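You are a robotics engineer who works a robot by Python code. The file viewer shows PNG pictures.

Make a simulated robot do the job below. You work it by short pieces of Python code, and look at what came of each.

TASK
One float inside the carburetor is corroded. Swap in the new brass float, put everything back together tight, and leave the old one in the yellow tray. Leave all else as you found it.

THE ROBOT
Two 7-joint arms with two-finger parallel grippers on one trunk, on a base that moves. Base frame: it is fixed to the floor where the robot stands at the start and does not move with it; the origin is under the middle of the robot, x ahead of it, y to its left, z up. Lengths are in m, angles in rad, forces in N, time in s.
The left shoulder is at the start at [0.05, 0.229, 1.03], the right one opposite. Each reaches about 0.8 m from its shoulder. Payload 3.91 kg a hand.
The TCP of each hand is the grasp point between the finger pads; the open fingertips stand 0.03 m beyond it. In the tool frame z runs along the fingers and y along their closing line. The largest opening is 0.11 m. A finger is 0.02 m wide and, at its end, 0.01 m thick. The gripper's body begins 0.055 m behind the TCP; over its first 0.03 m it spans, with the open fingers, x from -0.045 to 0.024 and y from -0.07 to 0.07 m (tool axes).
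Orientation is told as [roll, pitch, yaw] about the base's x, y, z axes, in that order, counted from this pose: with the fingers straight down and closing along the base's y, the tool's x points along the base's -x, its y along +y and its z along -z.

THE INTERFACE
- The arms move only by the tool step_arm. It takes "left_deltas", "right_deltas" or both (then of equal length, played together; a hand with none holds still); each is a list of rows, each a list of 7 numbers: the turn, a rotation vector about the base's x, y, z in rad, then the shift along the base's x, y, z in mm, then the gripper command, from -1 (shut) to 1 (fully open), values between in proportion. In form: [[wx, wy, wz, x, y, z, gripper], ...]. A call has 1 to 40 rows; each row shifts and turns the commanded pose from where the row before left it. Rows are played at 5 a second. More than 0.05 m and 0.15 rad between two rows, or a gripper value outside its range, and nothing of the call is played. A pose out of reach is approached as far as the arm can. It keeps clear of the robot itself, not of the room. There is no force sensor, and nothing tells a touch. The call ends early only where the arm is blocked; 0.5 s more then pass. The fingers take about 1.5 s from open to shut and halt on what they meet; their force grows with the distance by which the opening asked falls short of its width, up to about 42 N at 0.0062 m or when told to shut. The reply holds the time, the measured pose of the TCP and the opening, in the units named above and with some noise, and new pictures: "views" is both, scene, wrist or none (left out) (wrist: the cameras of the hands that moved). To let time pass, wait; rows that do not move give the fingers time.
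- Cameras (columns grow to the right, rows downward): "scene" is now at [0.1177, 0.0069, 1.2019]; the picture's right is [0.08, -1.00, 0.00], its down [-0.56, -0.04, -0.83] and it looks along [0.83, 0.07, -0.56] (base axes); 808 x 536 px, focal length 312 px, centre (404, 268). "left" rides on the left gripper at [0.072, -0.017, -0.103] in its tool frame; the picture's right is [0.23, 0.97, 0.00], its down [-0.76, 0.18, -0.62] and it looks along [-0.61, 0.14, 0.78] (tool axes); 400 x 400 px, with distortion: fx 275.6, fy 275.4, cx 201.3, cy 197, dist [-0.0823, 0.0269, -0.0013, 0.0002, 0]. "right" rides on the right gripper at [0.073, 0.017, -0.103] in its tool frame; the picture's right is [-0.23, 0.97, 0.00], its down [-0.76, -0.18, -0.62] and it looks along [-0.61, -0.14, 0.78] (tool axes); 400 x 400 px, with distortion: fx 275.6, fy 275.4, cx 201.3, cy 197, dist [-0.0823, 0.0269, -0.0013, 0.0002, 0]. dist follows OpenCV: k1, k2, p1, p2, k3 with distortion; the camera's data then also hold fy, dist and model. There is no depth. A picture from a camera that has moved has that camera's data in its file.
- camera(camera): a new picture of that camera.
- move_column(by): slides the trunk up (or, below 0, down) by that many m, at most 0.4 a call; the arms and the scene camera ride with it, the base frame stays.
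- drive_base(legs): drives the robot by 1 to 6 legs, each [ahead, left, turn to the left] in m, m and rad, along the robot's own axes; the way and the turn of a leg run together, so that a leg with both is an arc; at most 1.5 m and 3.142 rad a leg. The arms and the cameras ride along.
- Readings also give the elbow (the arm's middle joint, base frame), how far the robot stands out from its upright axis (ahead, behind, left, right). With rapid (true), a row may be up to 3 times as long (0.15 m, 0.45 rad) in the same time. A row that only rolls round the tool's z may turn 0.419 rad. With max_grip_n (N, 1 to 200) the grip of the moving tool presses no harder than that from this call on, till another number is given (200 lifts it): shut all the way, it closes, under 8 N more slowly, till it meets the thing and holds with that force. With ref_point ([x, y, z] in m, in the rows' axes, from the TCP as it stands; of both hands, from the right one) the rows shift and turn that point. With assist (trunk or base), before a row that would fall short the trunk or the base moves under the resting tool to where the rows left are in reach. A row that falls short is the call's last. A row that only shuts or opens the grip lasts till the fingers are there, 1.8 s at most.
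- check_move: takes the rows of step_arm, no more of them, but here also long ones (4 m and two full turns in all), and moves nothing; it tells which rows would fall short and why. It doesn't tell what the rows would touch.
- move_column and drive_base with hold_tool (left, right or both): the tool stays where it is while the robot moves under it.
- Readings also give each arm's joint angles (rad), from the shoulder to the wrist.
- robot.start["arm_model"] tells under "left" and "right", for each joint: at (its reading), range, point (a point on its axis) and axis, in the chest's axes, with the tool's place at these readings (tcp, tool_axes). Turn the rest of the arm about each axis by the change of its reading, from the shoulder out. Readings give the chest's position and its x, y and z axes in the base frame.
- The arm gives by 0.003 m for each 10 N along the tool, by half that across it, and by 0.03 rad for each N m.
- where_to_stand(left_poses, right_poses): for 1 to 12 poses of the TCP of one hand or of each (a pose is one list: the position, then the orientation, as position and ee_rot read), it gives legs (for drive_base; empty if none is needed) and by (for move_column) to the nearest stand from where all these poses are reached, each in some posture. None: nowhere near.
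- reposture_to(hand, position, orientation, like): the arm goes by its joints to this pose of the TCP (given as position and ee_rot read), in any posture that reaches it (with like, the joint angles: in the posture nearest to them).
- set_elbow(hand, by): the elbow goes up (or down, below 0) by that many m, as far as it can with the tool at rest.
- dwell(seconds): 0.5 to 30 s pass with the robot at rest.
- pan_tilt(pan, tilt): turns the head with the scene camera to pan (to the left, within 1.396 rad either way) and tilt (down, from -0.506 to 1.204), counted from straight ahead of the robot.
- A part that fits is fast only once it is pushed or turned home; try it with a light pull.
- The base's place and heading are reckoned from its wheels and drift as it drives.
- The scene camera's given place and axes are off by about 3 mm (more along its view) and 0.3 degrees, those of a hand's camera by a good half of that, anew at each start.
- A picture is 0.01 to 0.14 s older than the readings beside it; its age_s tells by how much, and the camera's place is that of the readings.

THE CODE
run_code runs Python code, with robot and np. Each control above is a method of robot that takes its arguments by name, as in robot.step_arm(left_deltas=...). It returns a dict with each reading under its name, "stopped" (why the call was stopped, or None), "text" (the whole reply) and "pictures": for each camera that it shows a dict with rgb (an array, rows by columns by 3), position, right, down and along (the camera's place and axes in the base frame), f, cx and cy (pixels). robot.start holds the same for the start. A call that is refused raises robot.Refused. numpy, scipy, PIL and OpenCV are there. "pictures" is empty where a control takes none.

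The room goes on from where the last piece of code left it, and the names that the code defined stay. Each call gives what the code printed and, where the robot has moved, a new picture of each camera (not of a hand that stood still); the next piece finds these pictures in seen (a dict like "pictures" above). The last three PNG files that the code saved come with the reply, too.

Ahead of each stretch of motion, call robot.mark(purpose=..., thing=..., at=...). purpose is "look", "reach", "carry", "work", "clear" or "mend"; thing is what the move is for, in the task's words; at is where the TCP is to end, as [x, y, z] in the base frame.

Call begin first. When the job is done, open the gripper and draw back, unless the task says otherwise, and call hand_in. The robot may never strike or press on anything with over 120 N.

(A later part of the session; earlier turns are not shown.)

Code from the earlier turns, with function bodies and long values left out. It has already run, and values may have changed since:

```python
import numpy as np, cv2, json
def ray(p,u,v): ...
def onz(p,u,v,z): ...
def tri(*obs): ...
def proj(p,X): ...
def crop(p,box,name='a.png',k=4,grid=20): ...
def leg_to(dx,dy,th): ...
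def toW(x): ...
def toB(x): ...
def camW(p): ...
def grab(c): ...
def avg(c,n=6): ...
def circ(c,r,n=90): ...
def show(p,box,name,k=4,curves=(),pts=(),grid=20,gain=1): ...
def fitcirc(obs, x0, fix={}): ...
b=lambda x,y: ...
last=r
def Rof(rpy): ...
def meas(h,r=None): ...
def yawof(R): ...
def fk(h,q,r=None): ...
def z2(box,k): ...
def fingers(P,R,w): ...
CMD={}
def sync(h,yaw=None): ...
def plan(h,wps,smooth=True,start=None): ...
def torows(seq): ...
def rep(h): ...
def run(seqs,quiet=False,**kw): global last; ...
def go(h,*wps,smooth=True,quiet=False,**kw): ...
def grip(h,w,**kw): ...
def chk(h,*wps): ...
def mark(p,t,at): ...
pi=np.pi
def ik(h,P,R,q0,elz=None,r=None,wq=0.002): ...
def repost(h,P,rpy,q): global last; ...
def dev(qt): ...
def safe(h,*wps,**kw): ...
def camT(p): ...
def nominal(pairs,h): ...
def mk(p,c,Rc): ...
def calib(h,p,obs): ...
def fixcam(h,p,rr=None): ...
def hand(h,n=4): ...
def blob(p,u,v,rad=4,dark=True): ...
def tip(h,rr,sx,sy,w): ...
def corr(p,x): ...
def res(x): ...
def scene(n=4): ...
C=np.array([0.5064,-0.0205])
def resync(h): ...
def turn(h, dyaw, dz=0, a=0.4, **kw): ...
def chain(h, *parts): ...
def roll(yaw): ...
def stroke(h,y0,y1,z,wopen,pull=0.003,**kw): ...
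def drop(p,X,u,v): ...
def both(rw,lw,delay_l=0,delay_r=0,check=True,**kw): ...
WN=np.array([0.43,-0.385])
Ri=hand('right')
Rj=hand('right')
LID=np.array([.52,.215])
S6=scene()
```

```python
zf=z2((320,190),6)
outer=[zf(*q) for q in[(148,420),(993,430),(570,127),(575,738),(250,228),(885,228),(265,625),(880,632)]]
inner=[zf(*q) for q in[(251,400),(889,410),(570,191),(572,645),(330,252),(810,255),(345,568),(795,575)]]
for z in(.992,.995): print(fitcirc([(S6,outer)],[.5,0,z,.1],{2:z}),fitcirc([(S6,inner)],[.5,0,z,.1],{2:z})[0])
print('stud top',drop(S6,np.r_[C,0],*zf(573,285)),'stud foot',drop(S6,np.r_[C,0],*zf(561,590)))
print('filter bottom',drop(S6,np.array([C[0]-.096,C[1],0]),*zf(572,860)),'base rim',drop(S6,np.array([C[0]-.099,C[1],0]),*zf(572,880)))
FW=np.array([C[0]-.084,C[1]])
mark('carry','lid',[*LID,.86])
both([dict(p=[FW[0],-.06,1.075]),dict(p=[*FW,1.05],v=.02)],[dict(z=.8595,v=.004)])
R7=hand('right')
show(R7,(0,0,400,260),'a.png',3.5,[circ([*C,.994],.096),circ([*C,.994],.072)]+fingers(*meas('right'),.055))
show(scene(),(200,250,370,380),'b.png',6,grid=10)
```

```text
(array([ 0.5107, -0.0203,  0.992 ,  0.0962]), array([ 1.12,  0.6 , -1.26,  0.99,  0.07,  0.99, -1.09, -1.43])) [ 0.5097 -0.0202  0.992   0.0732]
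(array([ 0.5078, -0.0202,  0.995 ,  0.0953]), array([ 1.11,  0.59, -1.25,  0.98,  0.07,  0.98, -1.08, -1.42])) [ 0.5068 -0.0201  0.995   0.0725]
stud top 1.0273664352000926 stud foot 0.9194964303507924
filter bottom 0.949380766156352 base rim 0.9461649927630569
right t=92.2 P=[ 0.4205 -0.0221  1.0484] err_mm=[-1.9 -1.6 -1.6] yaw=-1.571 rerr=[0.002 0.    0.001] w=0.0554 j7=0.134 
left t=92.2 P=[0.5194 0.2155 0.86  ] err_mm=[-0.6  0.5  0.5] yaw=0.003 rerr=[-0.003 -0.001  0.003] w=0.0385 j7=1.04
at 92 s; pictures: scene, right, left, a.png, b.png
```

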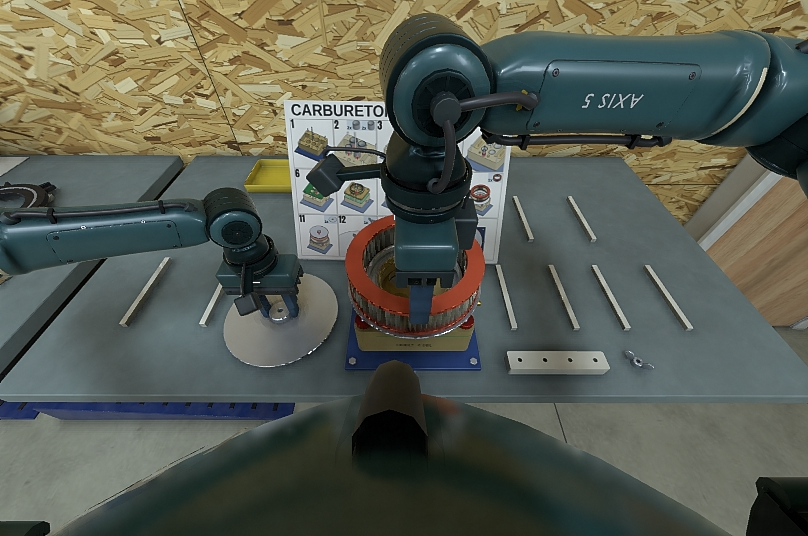

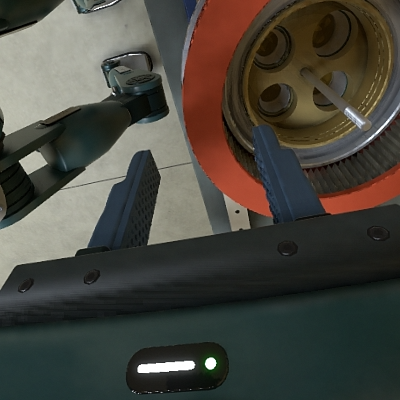

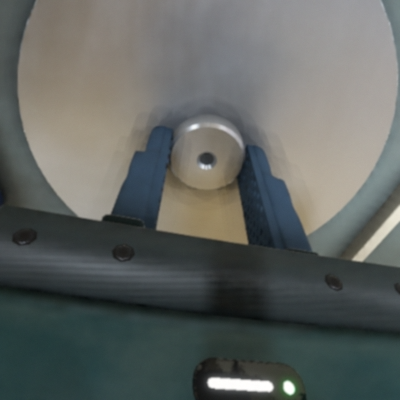

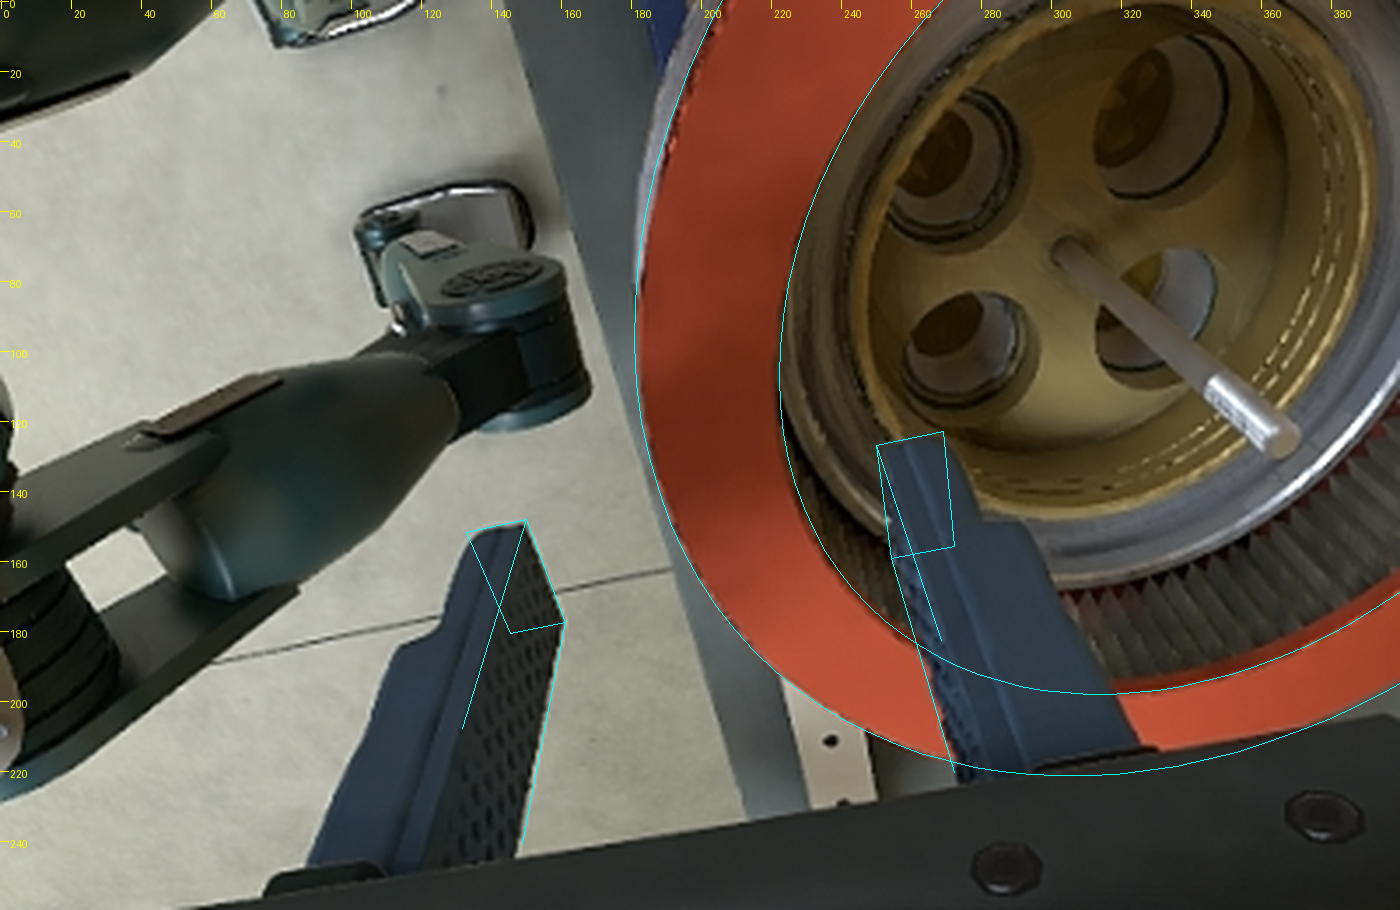

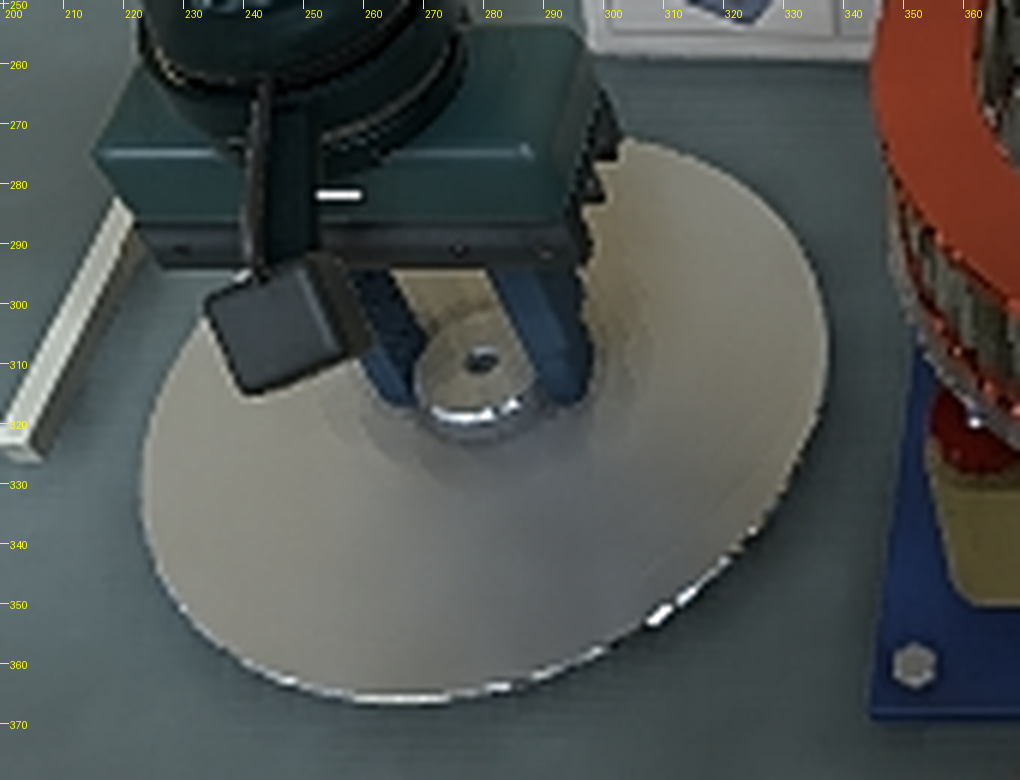

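```python
OFF={'right':np.array([-.0013,-.0013,-.0008]),'left':np.zeros(3)}
def T(h,*p): return np.array(p,float)-OFF[h]
mark('reach','air filter',[*FW,.998])
both([dict(p=T('right',*FW,.998),w=.042,v=.015)],[dict(z=.855,v=.002)])
LIDrest=CMD['left'].copy()
R8=hand('right')
show(R8,(0,0,400,260),'a.png',3.5,[circ([*C,.995],.0953),circ([*C,.995],.0725)])
show(hand('left'),(120,80,290,230),'b.png',6,grid=10,gain=1.3)
```

```text
right t=93.7 P=[ 0.4219 -0.0207  0.9987] err_mm=[-1.8 -1.5 -0.1] yaw=-1.571 rerr=[0.002 0.004 0.001] w=0.0426 j7=0.141 
left t=93.7 P=[0.5214 0.2151 0.8549] err_mm=[ 1.4  0.1 -0.1] yaw=0.003 rerr=[-0.001 -0.001  0.003] w=0.0385 j7=1.04
at 94 s; pictures: scene, right, left, a.png, b.png
```

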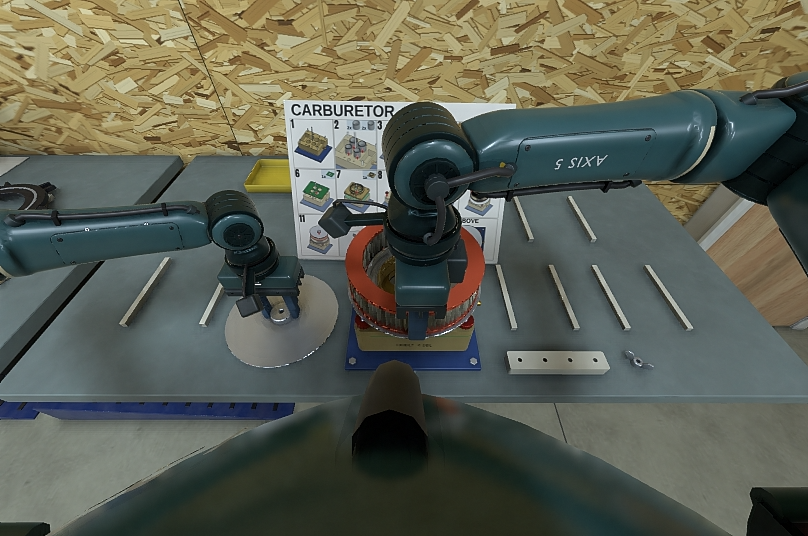

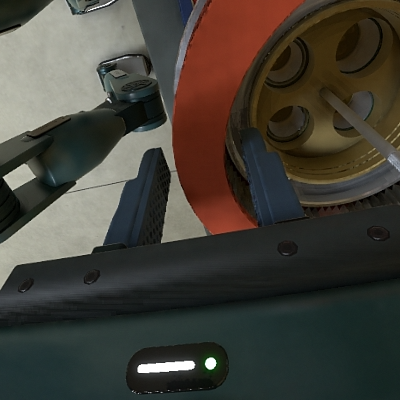

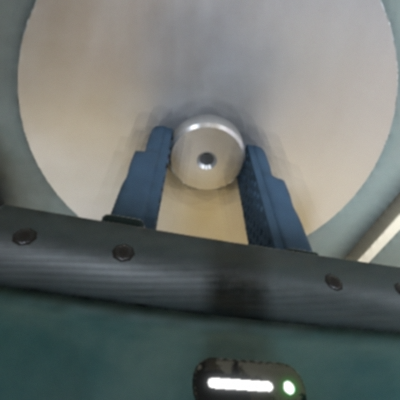

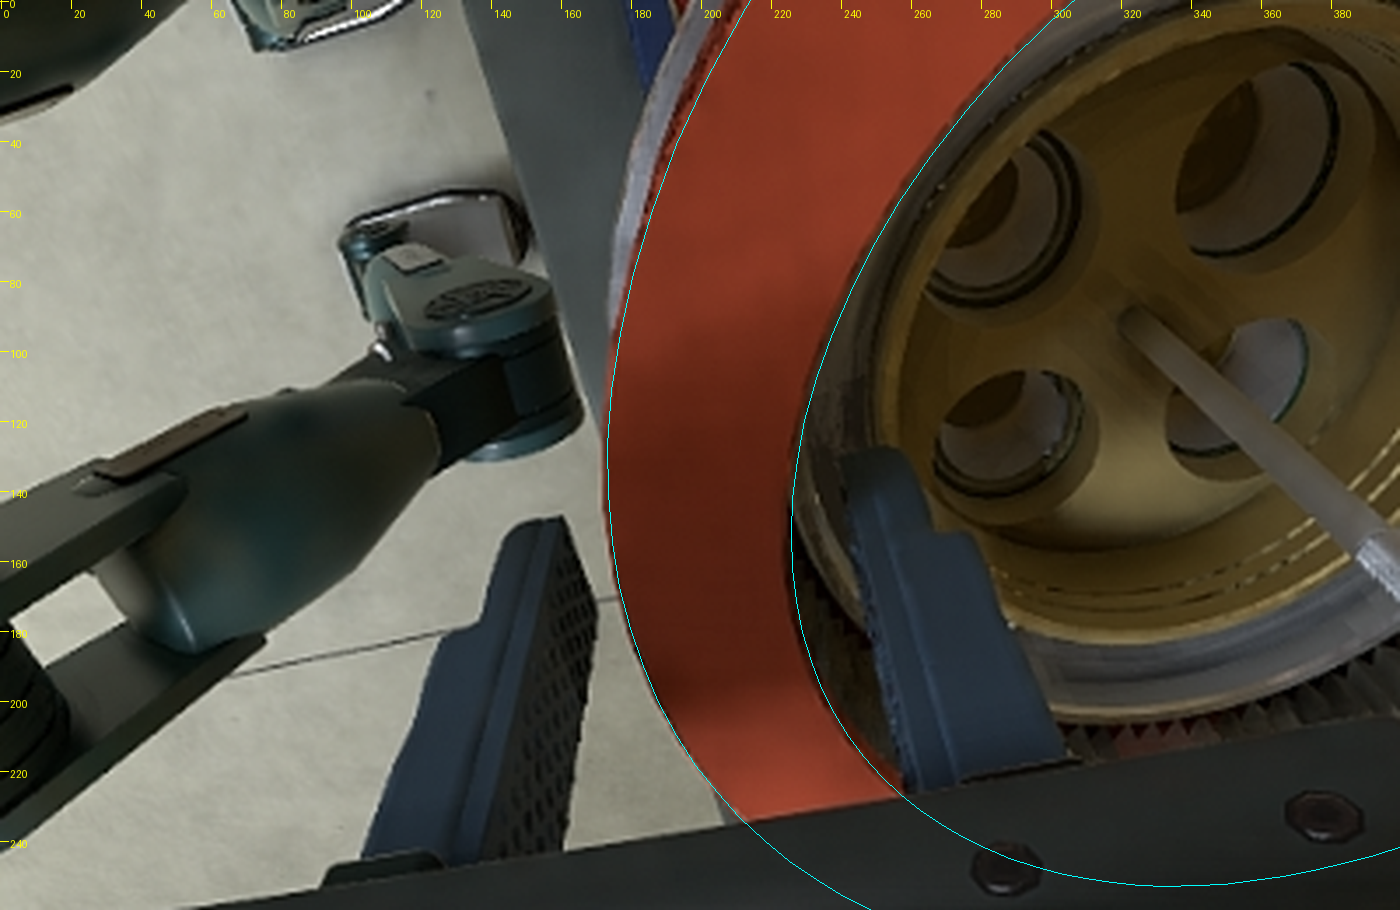

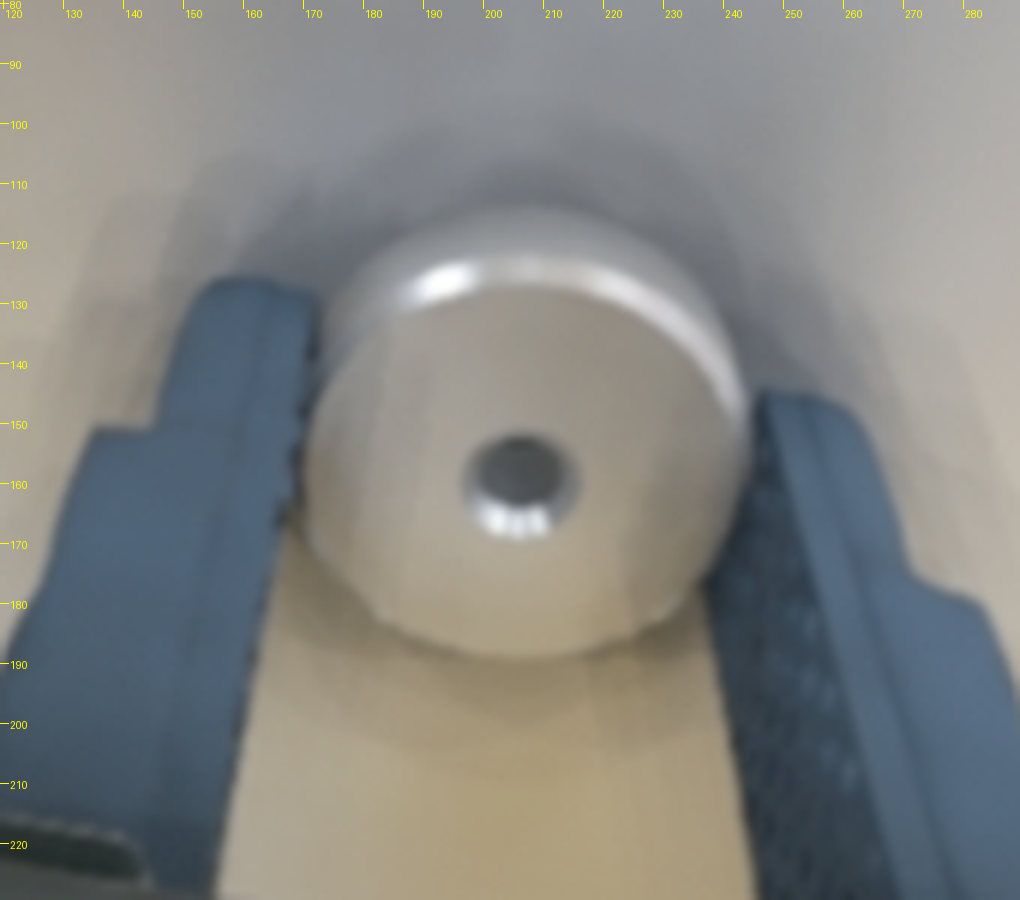

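```python
FILpose=CMD['right'].copy()
mark('clear','lid',[*LID,.95])
run({'left':chain('left',[dict(z=.8543,n=1,raw=1)],('g',.055))})
LidRel=hand('left')
mark('reach','air filter',[*FW,.998])
grip('right',0.,max_grip_n=22)
FilGrip=hand('right')
mark('carry','air filter',[.714,-.36,.878])
both([dict(z=1.015,v=.005),dict(z=1.10,v=.022)],[dict(z=.885,v=.015),dict(p=[.50,.215,1.0])])
S7=scene()
show(S7,(320,150,510,380),'a.png',5,grid=10)
show(hand('right'),(0,0,400,260),'b.png',3)
show(LidRel,(120,80,290,230),'c.png',6,grid=10,gain=1.3)
chk('right',dict(p=[.47,-.30,1.09]),dict(p=[.714,-.36,.93]),dict(z=.875))
```

```text
left t=94.4 P=[0.5207 0.2151 0.8544] err_mm=[0.7 0.1 0.1] yaw=0.003 rerr=[-0.003 -0.001  0.003] w=0.0556 j7=1.042 
right t=95.8 P=[ 0.4219 -0.0206  0.9986] err_mm=[-1.8 -1.4 -0.2] yaw=-1.571 rerr=[0.001 0.002 0.001] w=0.0215 j7=0.141 
right t=98.1 P=[ 0.4215 -0.0206  1.0989] err_mm=[-2.2 -1.4 -1.1] yaw=-1.571 rerr=[0.002 0.002 0.001] w=0.0215 j7=0.119 
left t=98.1 P=[0.5011 0.2146 0.999 ] err_mm=[ 1.1 -0.4 -1. ] yaw=0.003 rerr=[-0.003 -0.001  0.003] w=0.0556 j7=1.082 
every row is in reach
at 98 s; pictures: scene, right, left, a.png, b.png, c.png
```

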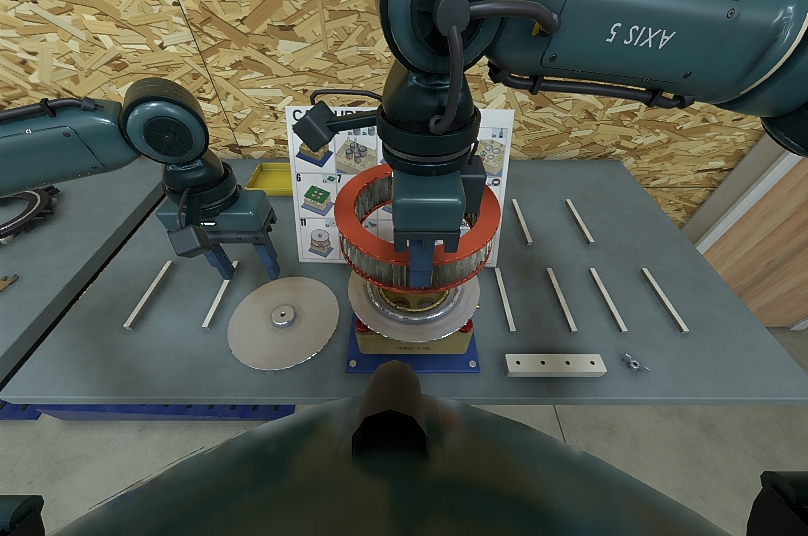

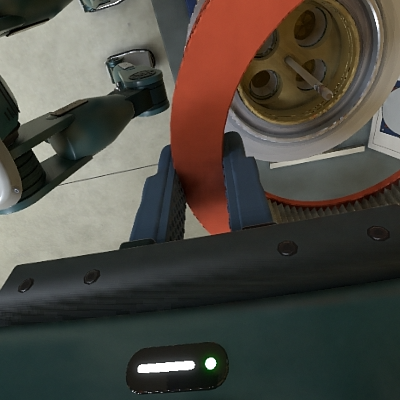

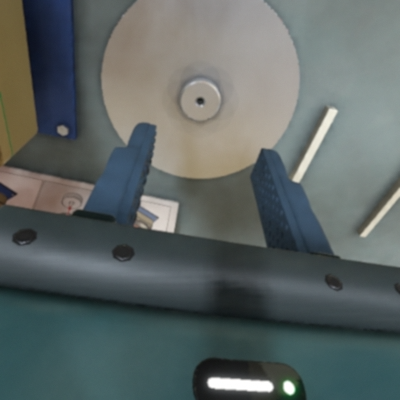

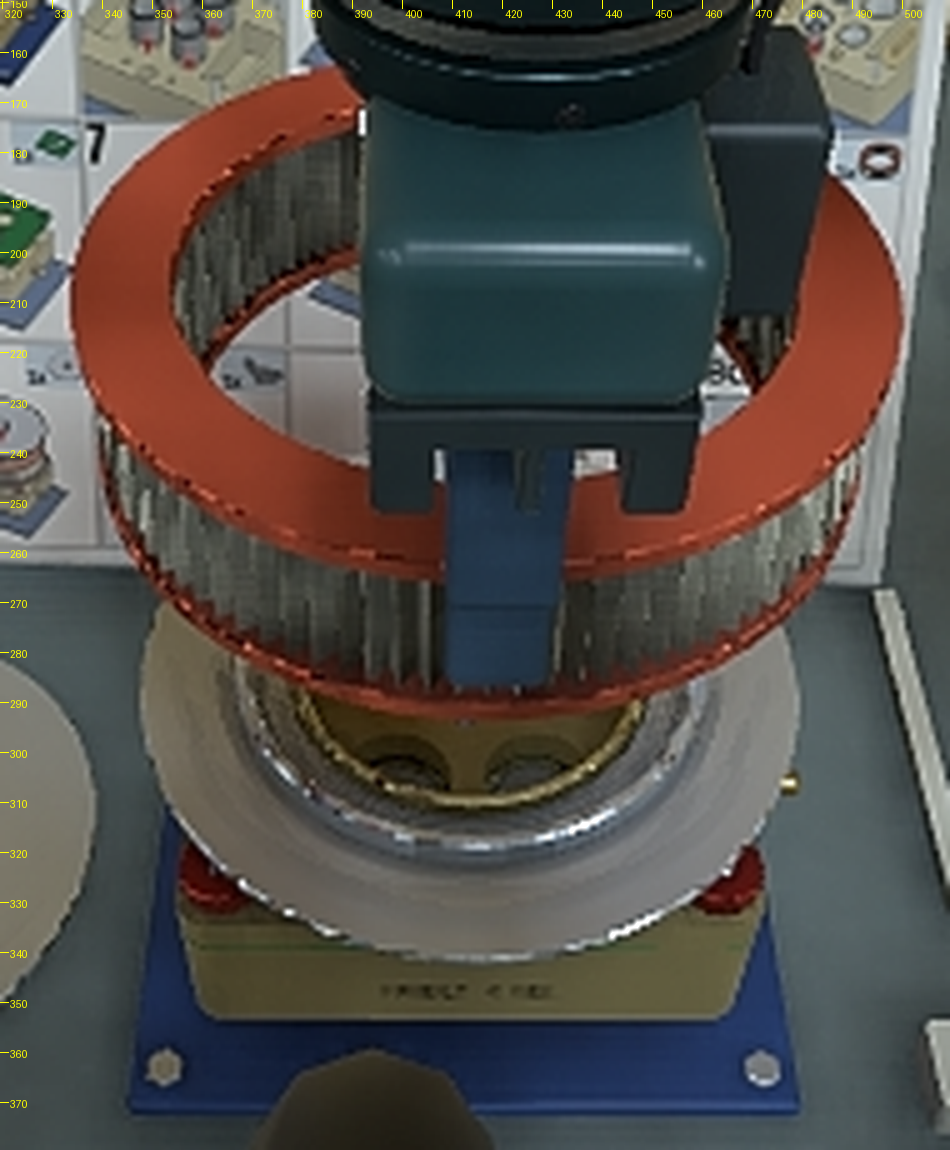

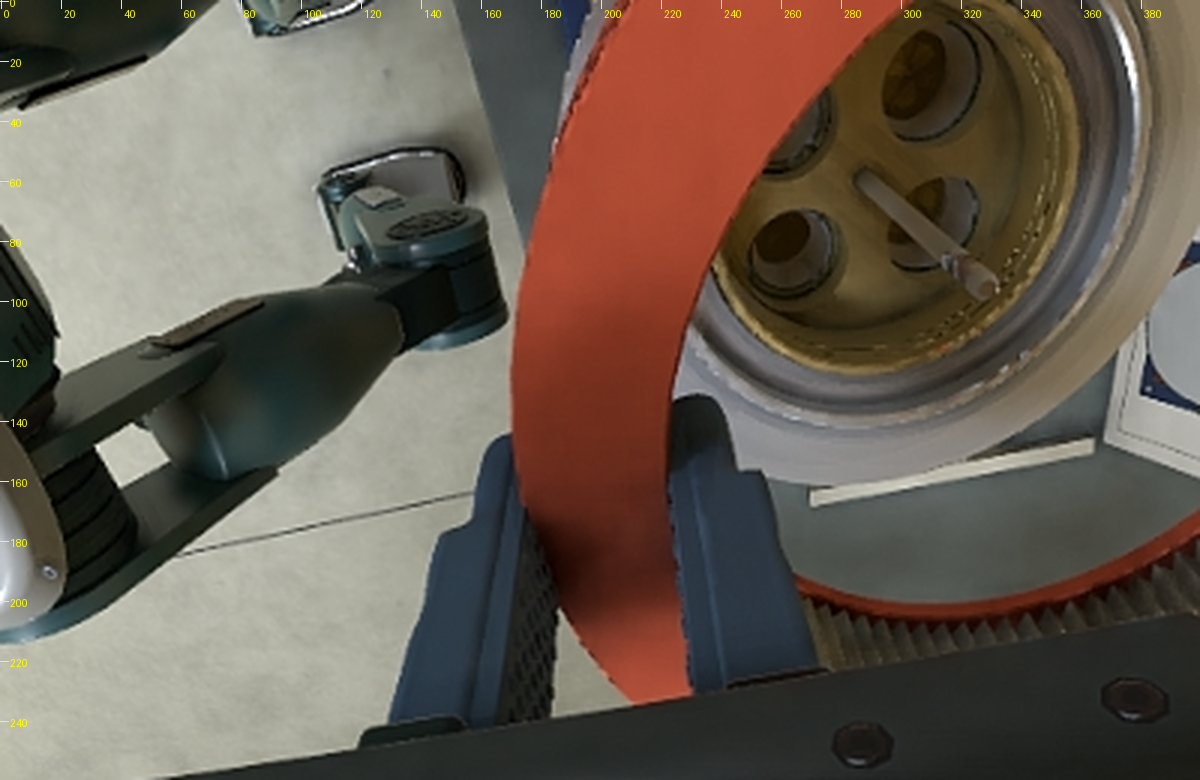

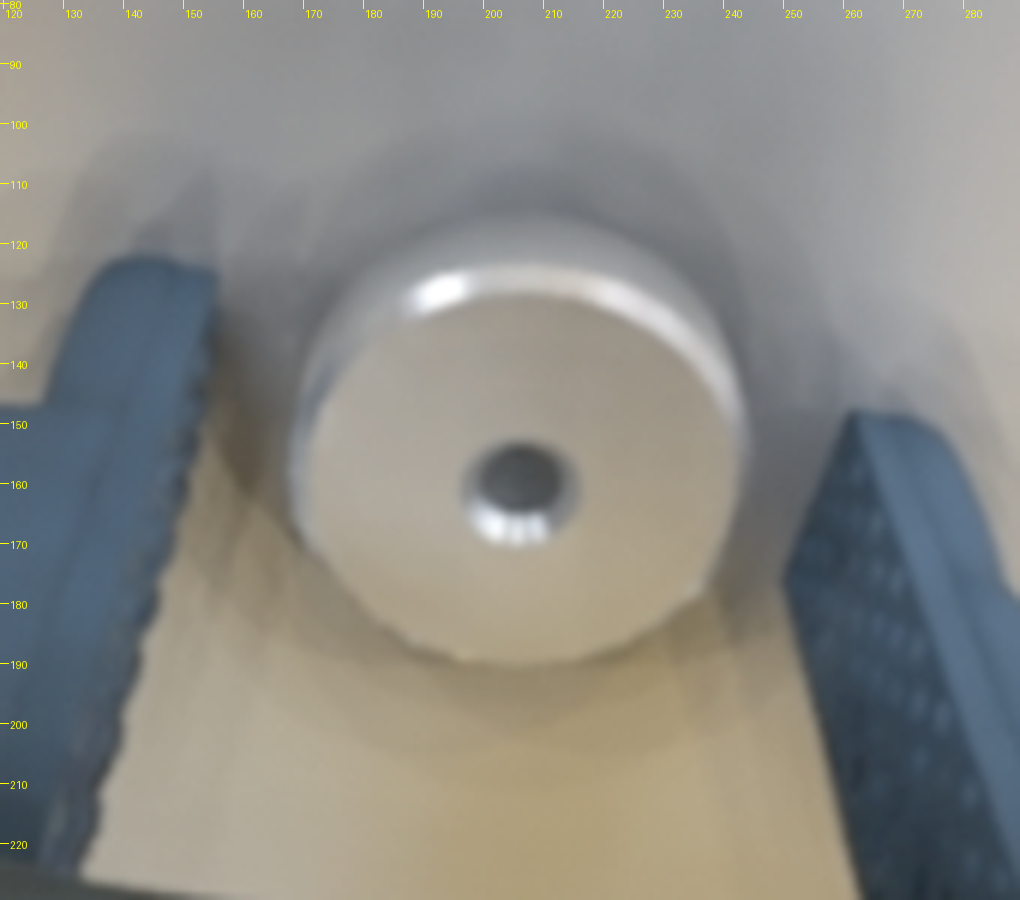

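```python
go('right',dict(p=[.45,-.20,1.10]),dict(p=[.56,-.345,1.04]),dict(p=[.715,-.359,.94]),dict(z=.892,v=.018))
S8=scene();R9=hand('right')
show(S8,(320,200,510,380),'a.png',6,grid=10)
show(S8,(490,160,660,300),'b.png',6,grid=10)
print(last['text'])
```

```text
right t=102.8 P=[ 0.7129 -0.3615  0.8912] err_mm=[-2.1 -2.5 -0.8] yaw=-1.571 rerr=[0.001 0.003 0.001] w=0.0215 j7=-1.429 
clock: 102.8
left_position: [1.0878, -0.1912, 0.999]
left_ee_rot: [-0.001, -0.001, 0.713]
left_width: 0.0556
left_joint angles: [1.635, 0.958, -1.56, 2.037, 1.634, -1.607, 1.082]
left_elbow: [0.801, -0.101, 1.1753]
right_position: [1.6229, -0.4917, 0.8912]
right_ee_rot: [-0.003, 0.001, -0.863]
right_width: 0.0215
right_joint angles: [1.396, 0.579, -1.487, 0.719, -1.656, 1.454, -1.429]
right_elbow: [1.4104, -0.7007, 1.1156]
right joints allow a turn about the tool's z of: [4.363, -1.571]
trunk travel left (down, up): [-0.384, 0.119]
robot x, y, heading: [0.9191, -0.6164, 0.716]
stands out: [0.67, 0.295, 0.531, 0.441]
chest position: [0.9209, -0.6193, 1.1635]
chest axes: [[0.7584, 0.6518, -0.0002], [-0.6518, 0.7584, 0.0001], [0.0002, 0.0001, 1.0]]
head pan, tilt: [0.002, 0.85]
at 103 s; pictures: scene, right, a.png, b.png
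```

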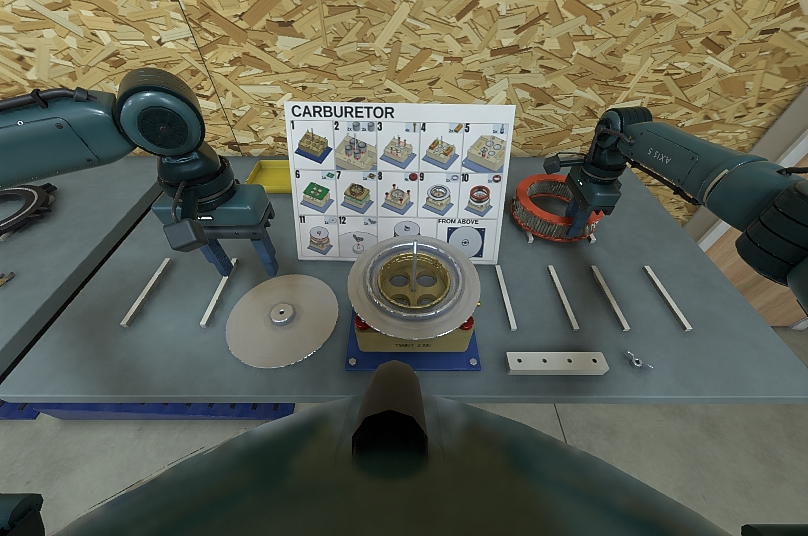

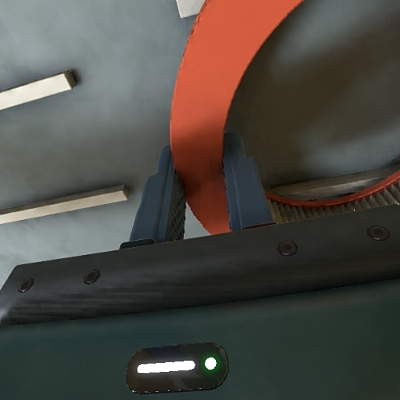

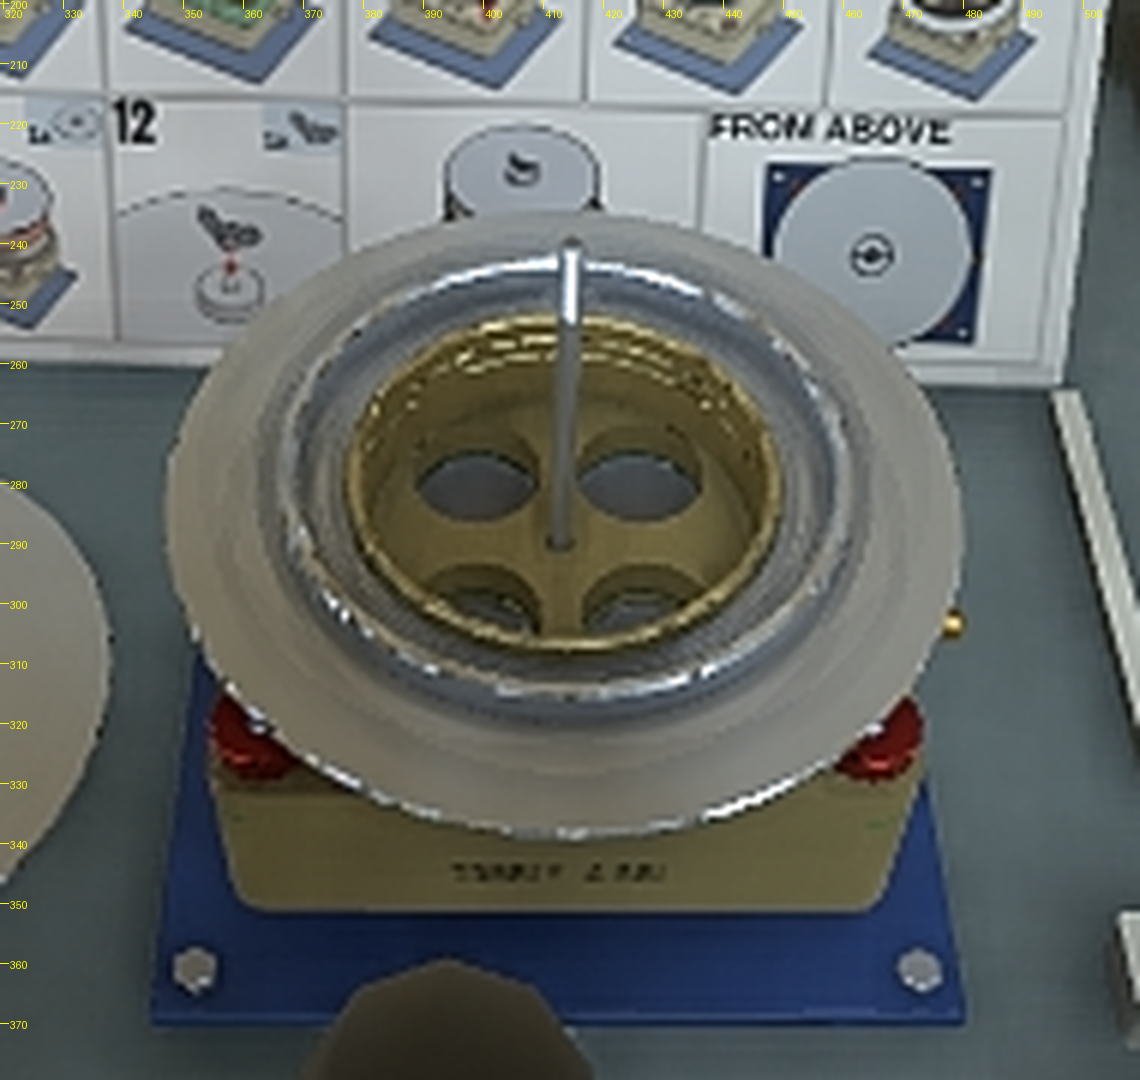

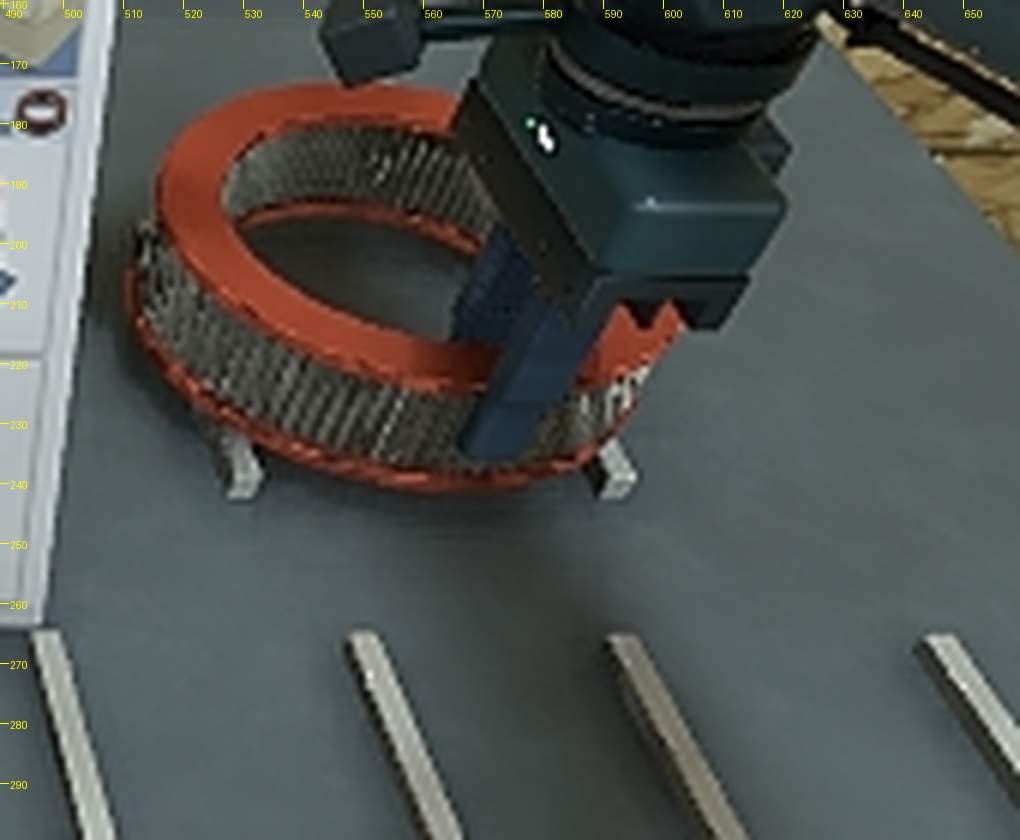

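```python
zg=z2((320,200),6)
def cz(p,pts,c=None):
    c=C if c is None else c
    return fitcirc([(p,pts)],[c[0],c[1],.95,.07],{0:c[0]})
print('plate',cz(S8,[zg(*q) for q in[(166,510),(962,525),(570,211),(572,832),(280,298),(855,305),(270,725),(860,735)]]))
print('rib top',cz(S8,[zg(*q) for q in[(288,480),(843,480),(570,262),(570,692),(360,333),(735,312),(345,615),(790,617)]]))
print('rib foot',cz(S8,[zg(*q) for q in[(268,490),(862,495),(570,728),(380,670),(760,670)]]))
print('collar out',cz(S8,[zg(*q) for q in[(346,480),(783,485),(565,312),(565,655),(410,358),(720,362),(410,605),(720,608)]]))
show(R7,(200,0,400,200),'a.png',6,[circ([*C,.958],.07),circ([*C,.949],.056)],gain=1.4)
show(R8,(200,0,400,230),'b.png',5,gain=1.6)
```

```text
plate (array([ 0.5064, -0.0202,  0.9464,  0.0991]), array([ 0.26, -0.66, -1.  , -0.02,  0.05,  1.39,  0.09, -0.11]))
rib top (array([ 0.5064, -0.0201,  0.9535,  0.069 ]), array([-0.44, -0.54,  0.89, -0.92, -0.62, -0.3 ,  1.12,  0.82]))
rib foot (array([ 0.5064, -0.0201,  0.9486,  0.0738]), array([ 0.1 ,  0.07,  0.66, -0.45, -0.39]))
collar out (array([ 0.5064, -0.02  ,  0.9491,  0.0551]), array([-0.61, -0.69,  0.04,  0.17,  0.11,  0.49,  0.4 ,  0.1 ]))
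at 103 s; pictures: a.png, b.png
```

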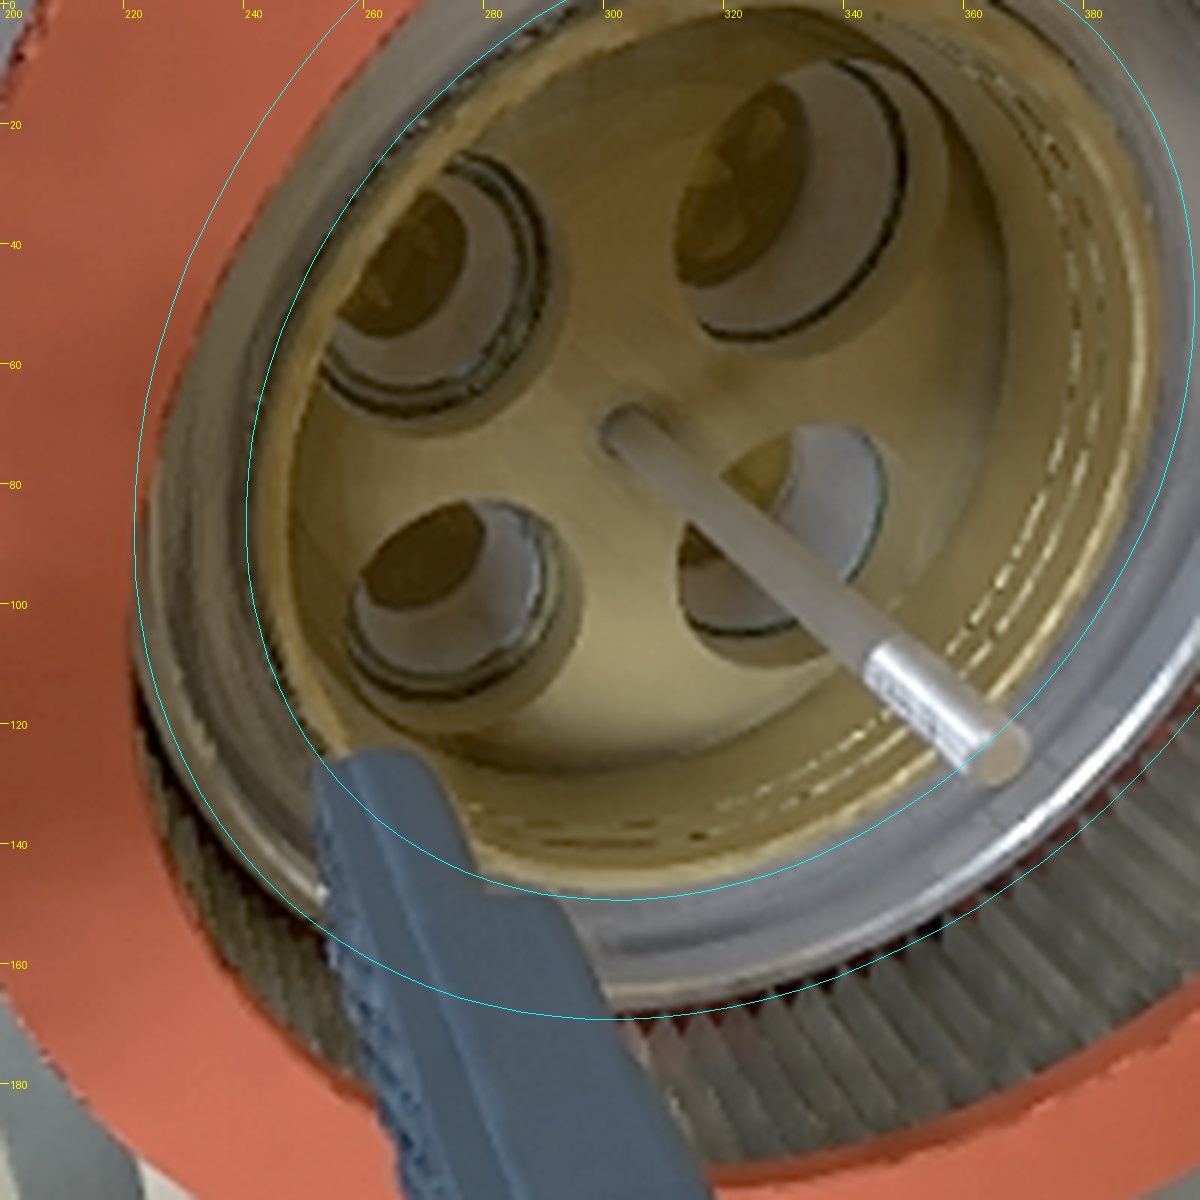

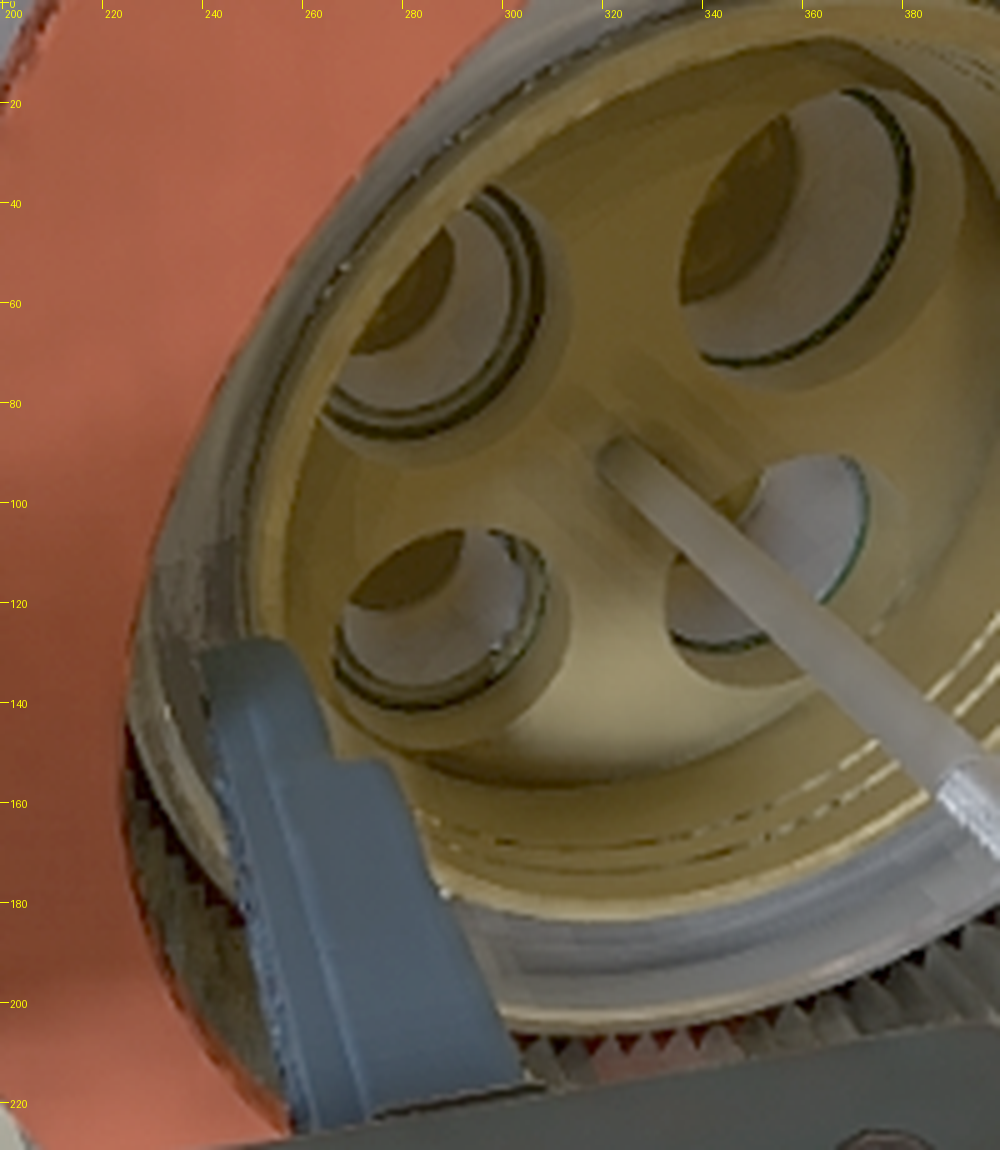

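```python
BP=np.array([C[0],C[1]+.0897,.9734]); tilt=-np.radians(17)
both([dict(z=.8805,v=.004)],[dict(p=[BP[0],BP[1]+.04,1.02],roll=tilt,w=.048),dict(p=[BP[0],BP[1]+.006,.995],v=.02)])
L9=hand('left');R10=hand('right')
show(L9,(20,0,320,240),'a.png',4.5,[circ([*C,.955],.066),circ([*C,.955],.070),circ([*C,.947],.099),circ([*C,.949],.055)]+fingers(*meas('left'),.048),gain=1.2)
show(scene(),(490,160,660,300),'b.png',6,grid=10)
print(np.abs(R10['rgb'].astype(int)-R9['rgb']).mean())
```

```text
right t=104.7 P=[ 0.7127 -0.3601  0.8848] err_mm=[-2.3 -1.1  4.3] yaw=-1.571 rerr=[ 0.003 -0.003 -0.   ] w=0.0215 j7=-1.435 
left t=104.7 P=[0.5069 0.0756 0.9957] err_mm=[0.5 0.4 0.7] yaw=0.003 rerr=[-0.     0.001  0.002] w=0.0485 j7=1.264 
4.64458125
at 105 s; pictures: scene, right, left, a.png, b.png
```

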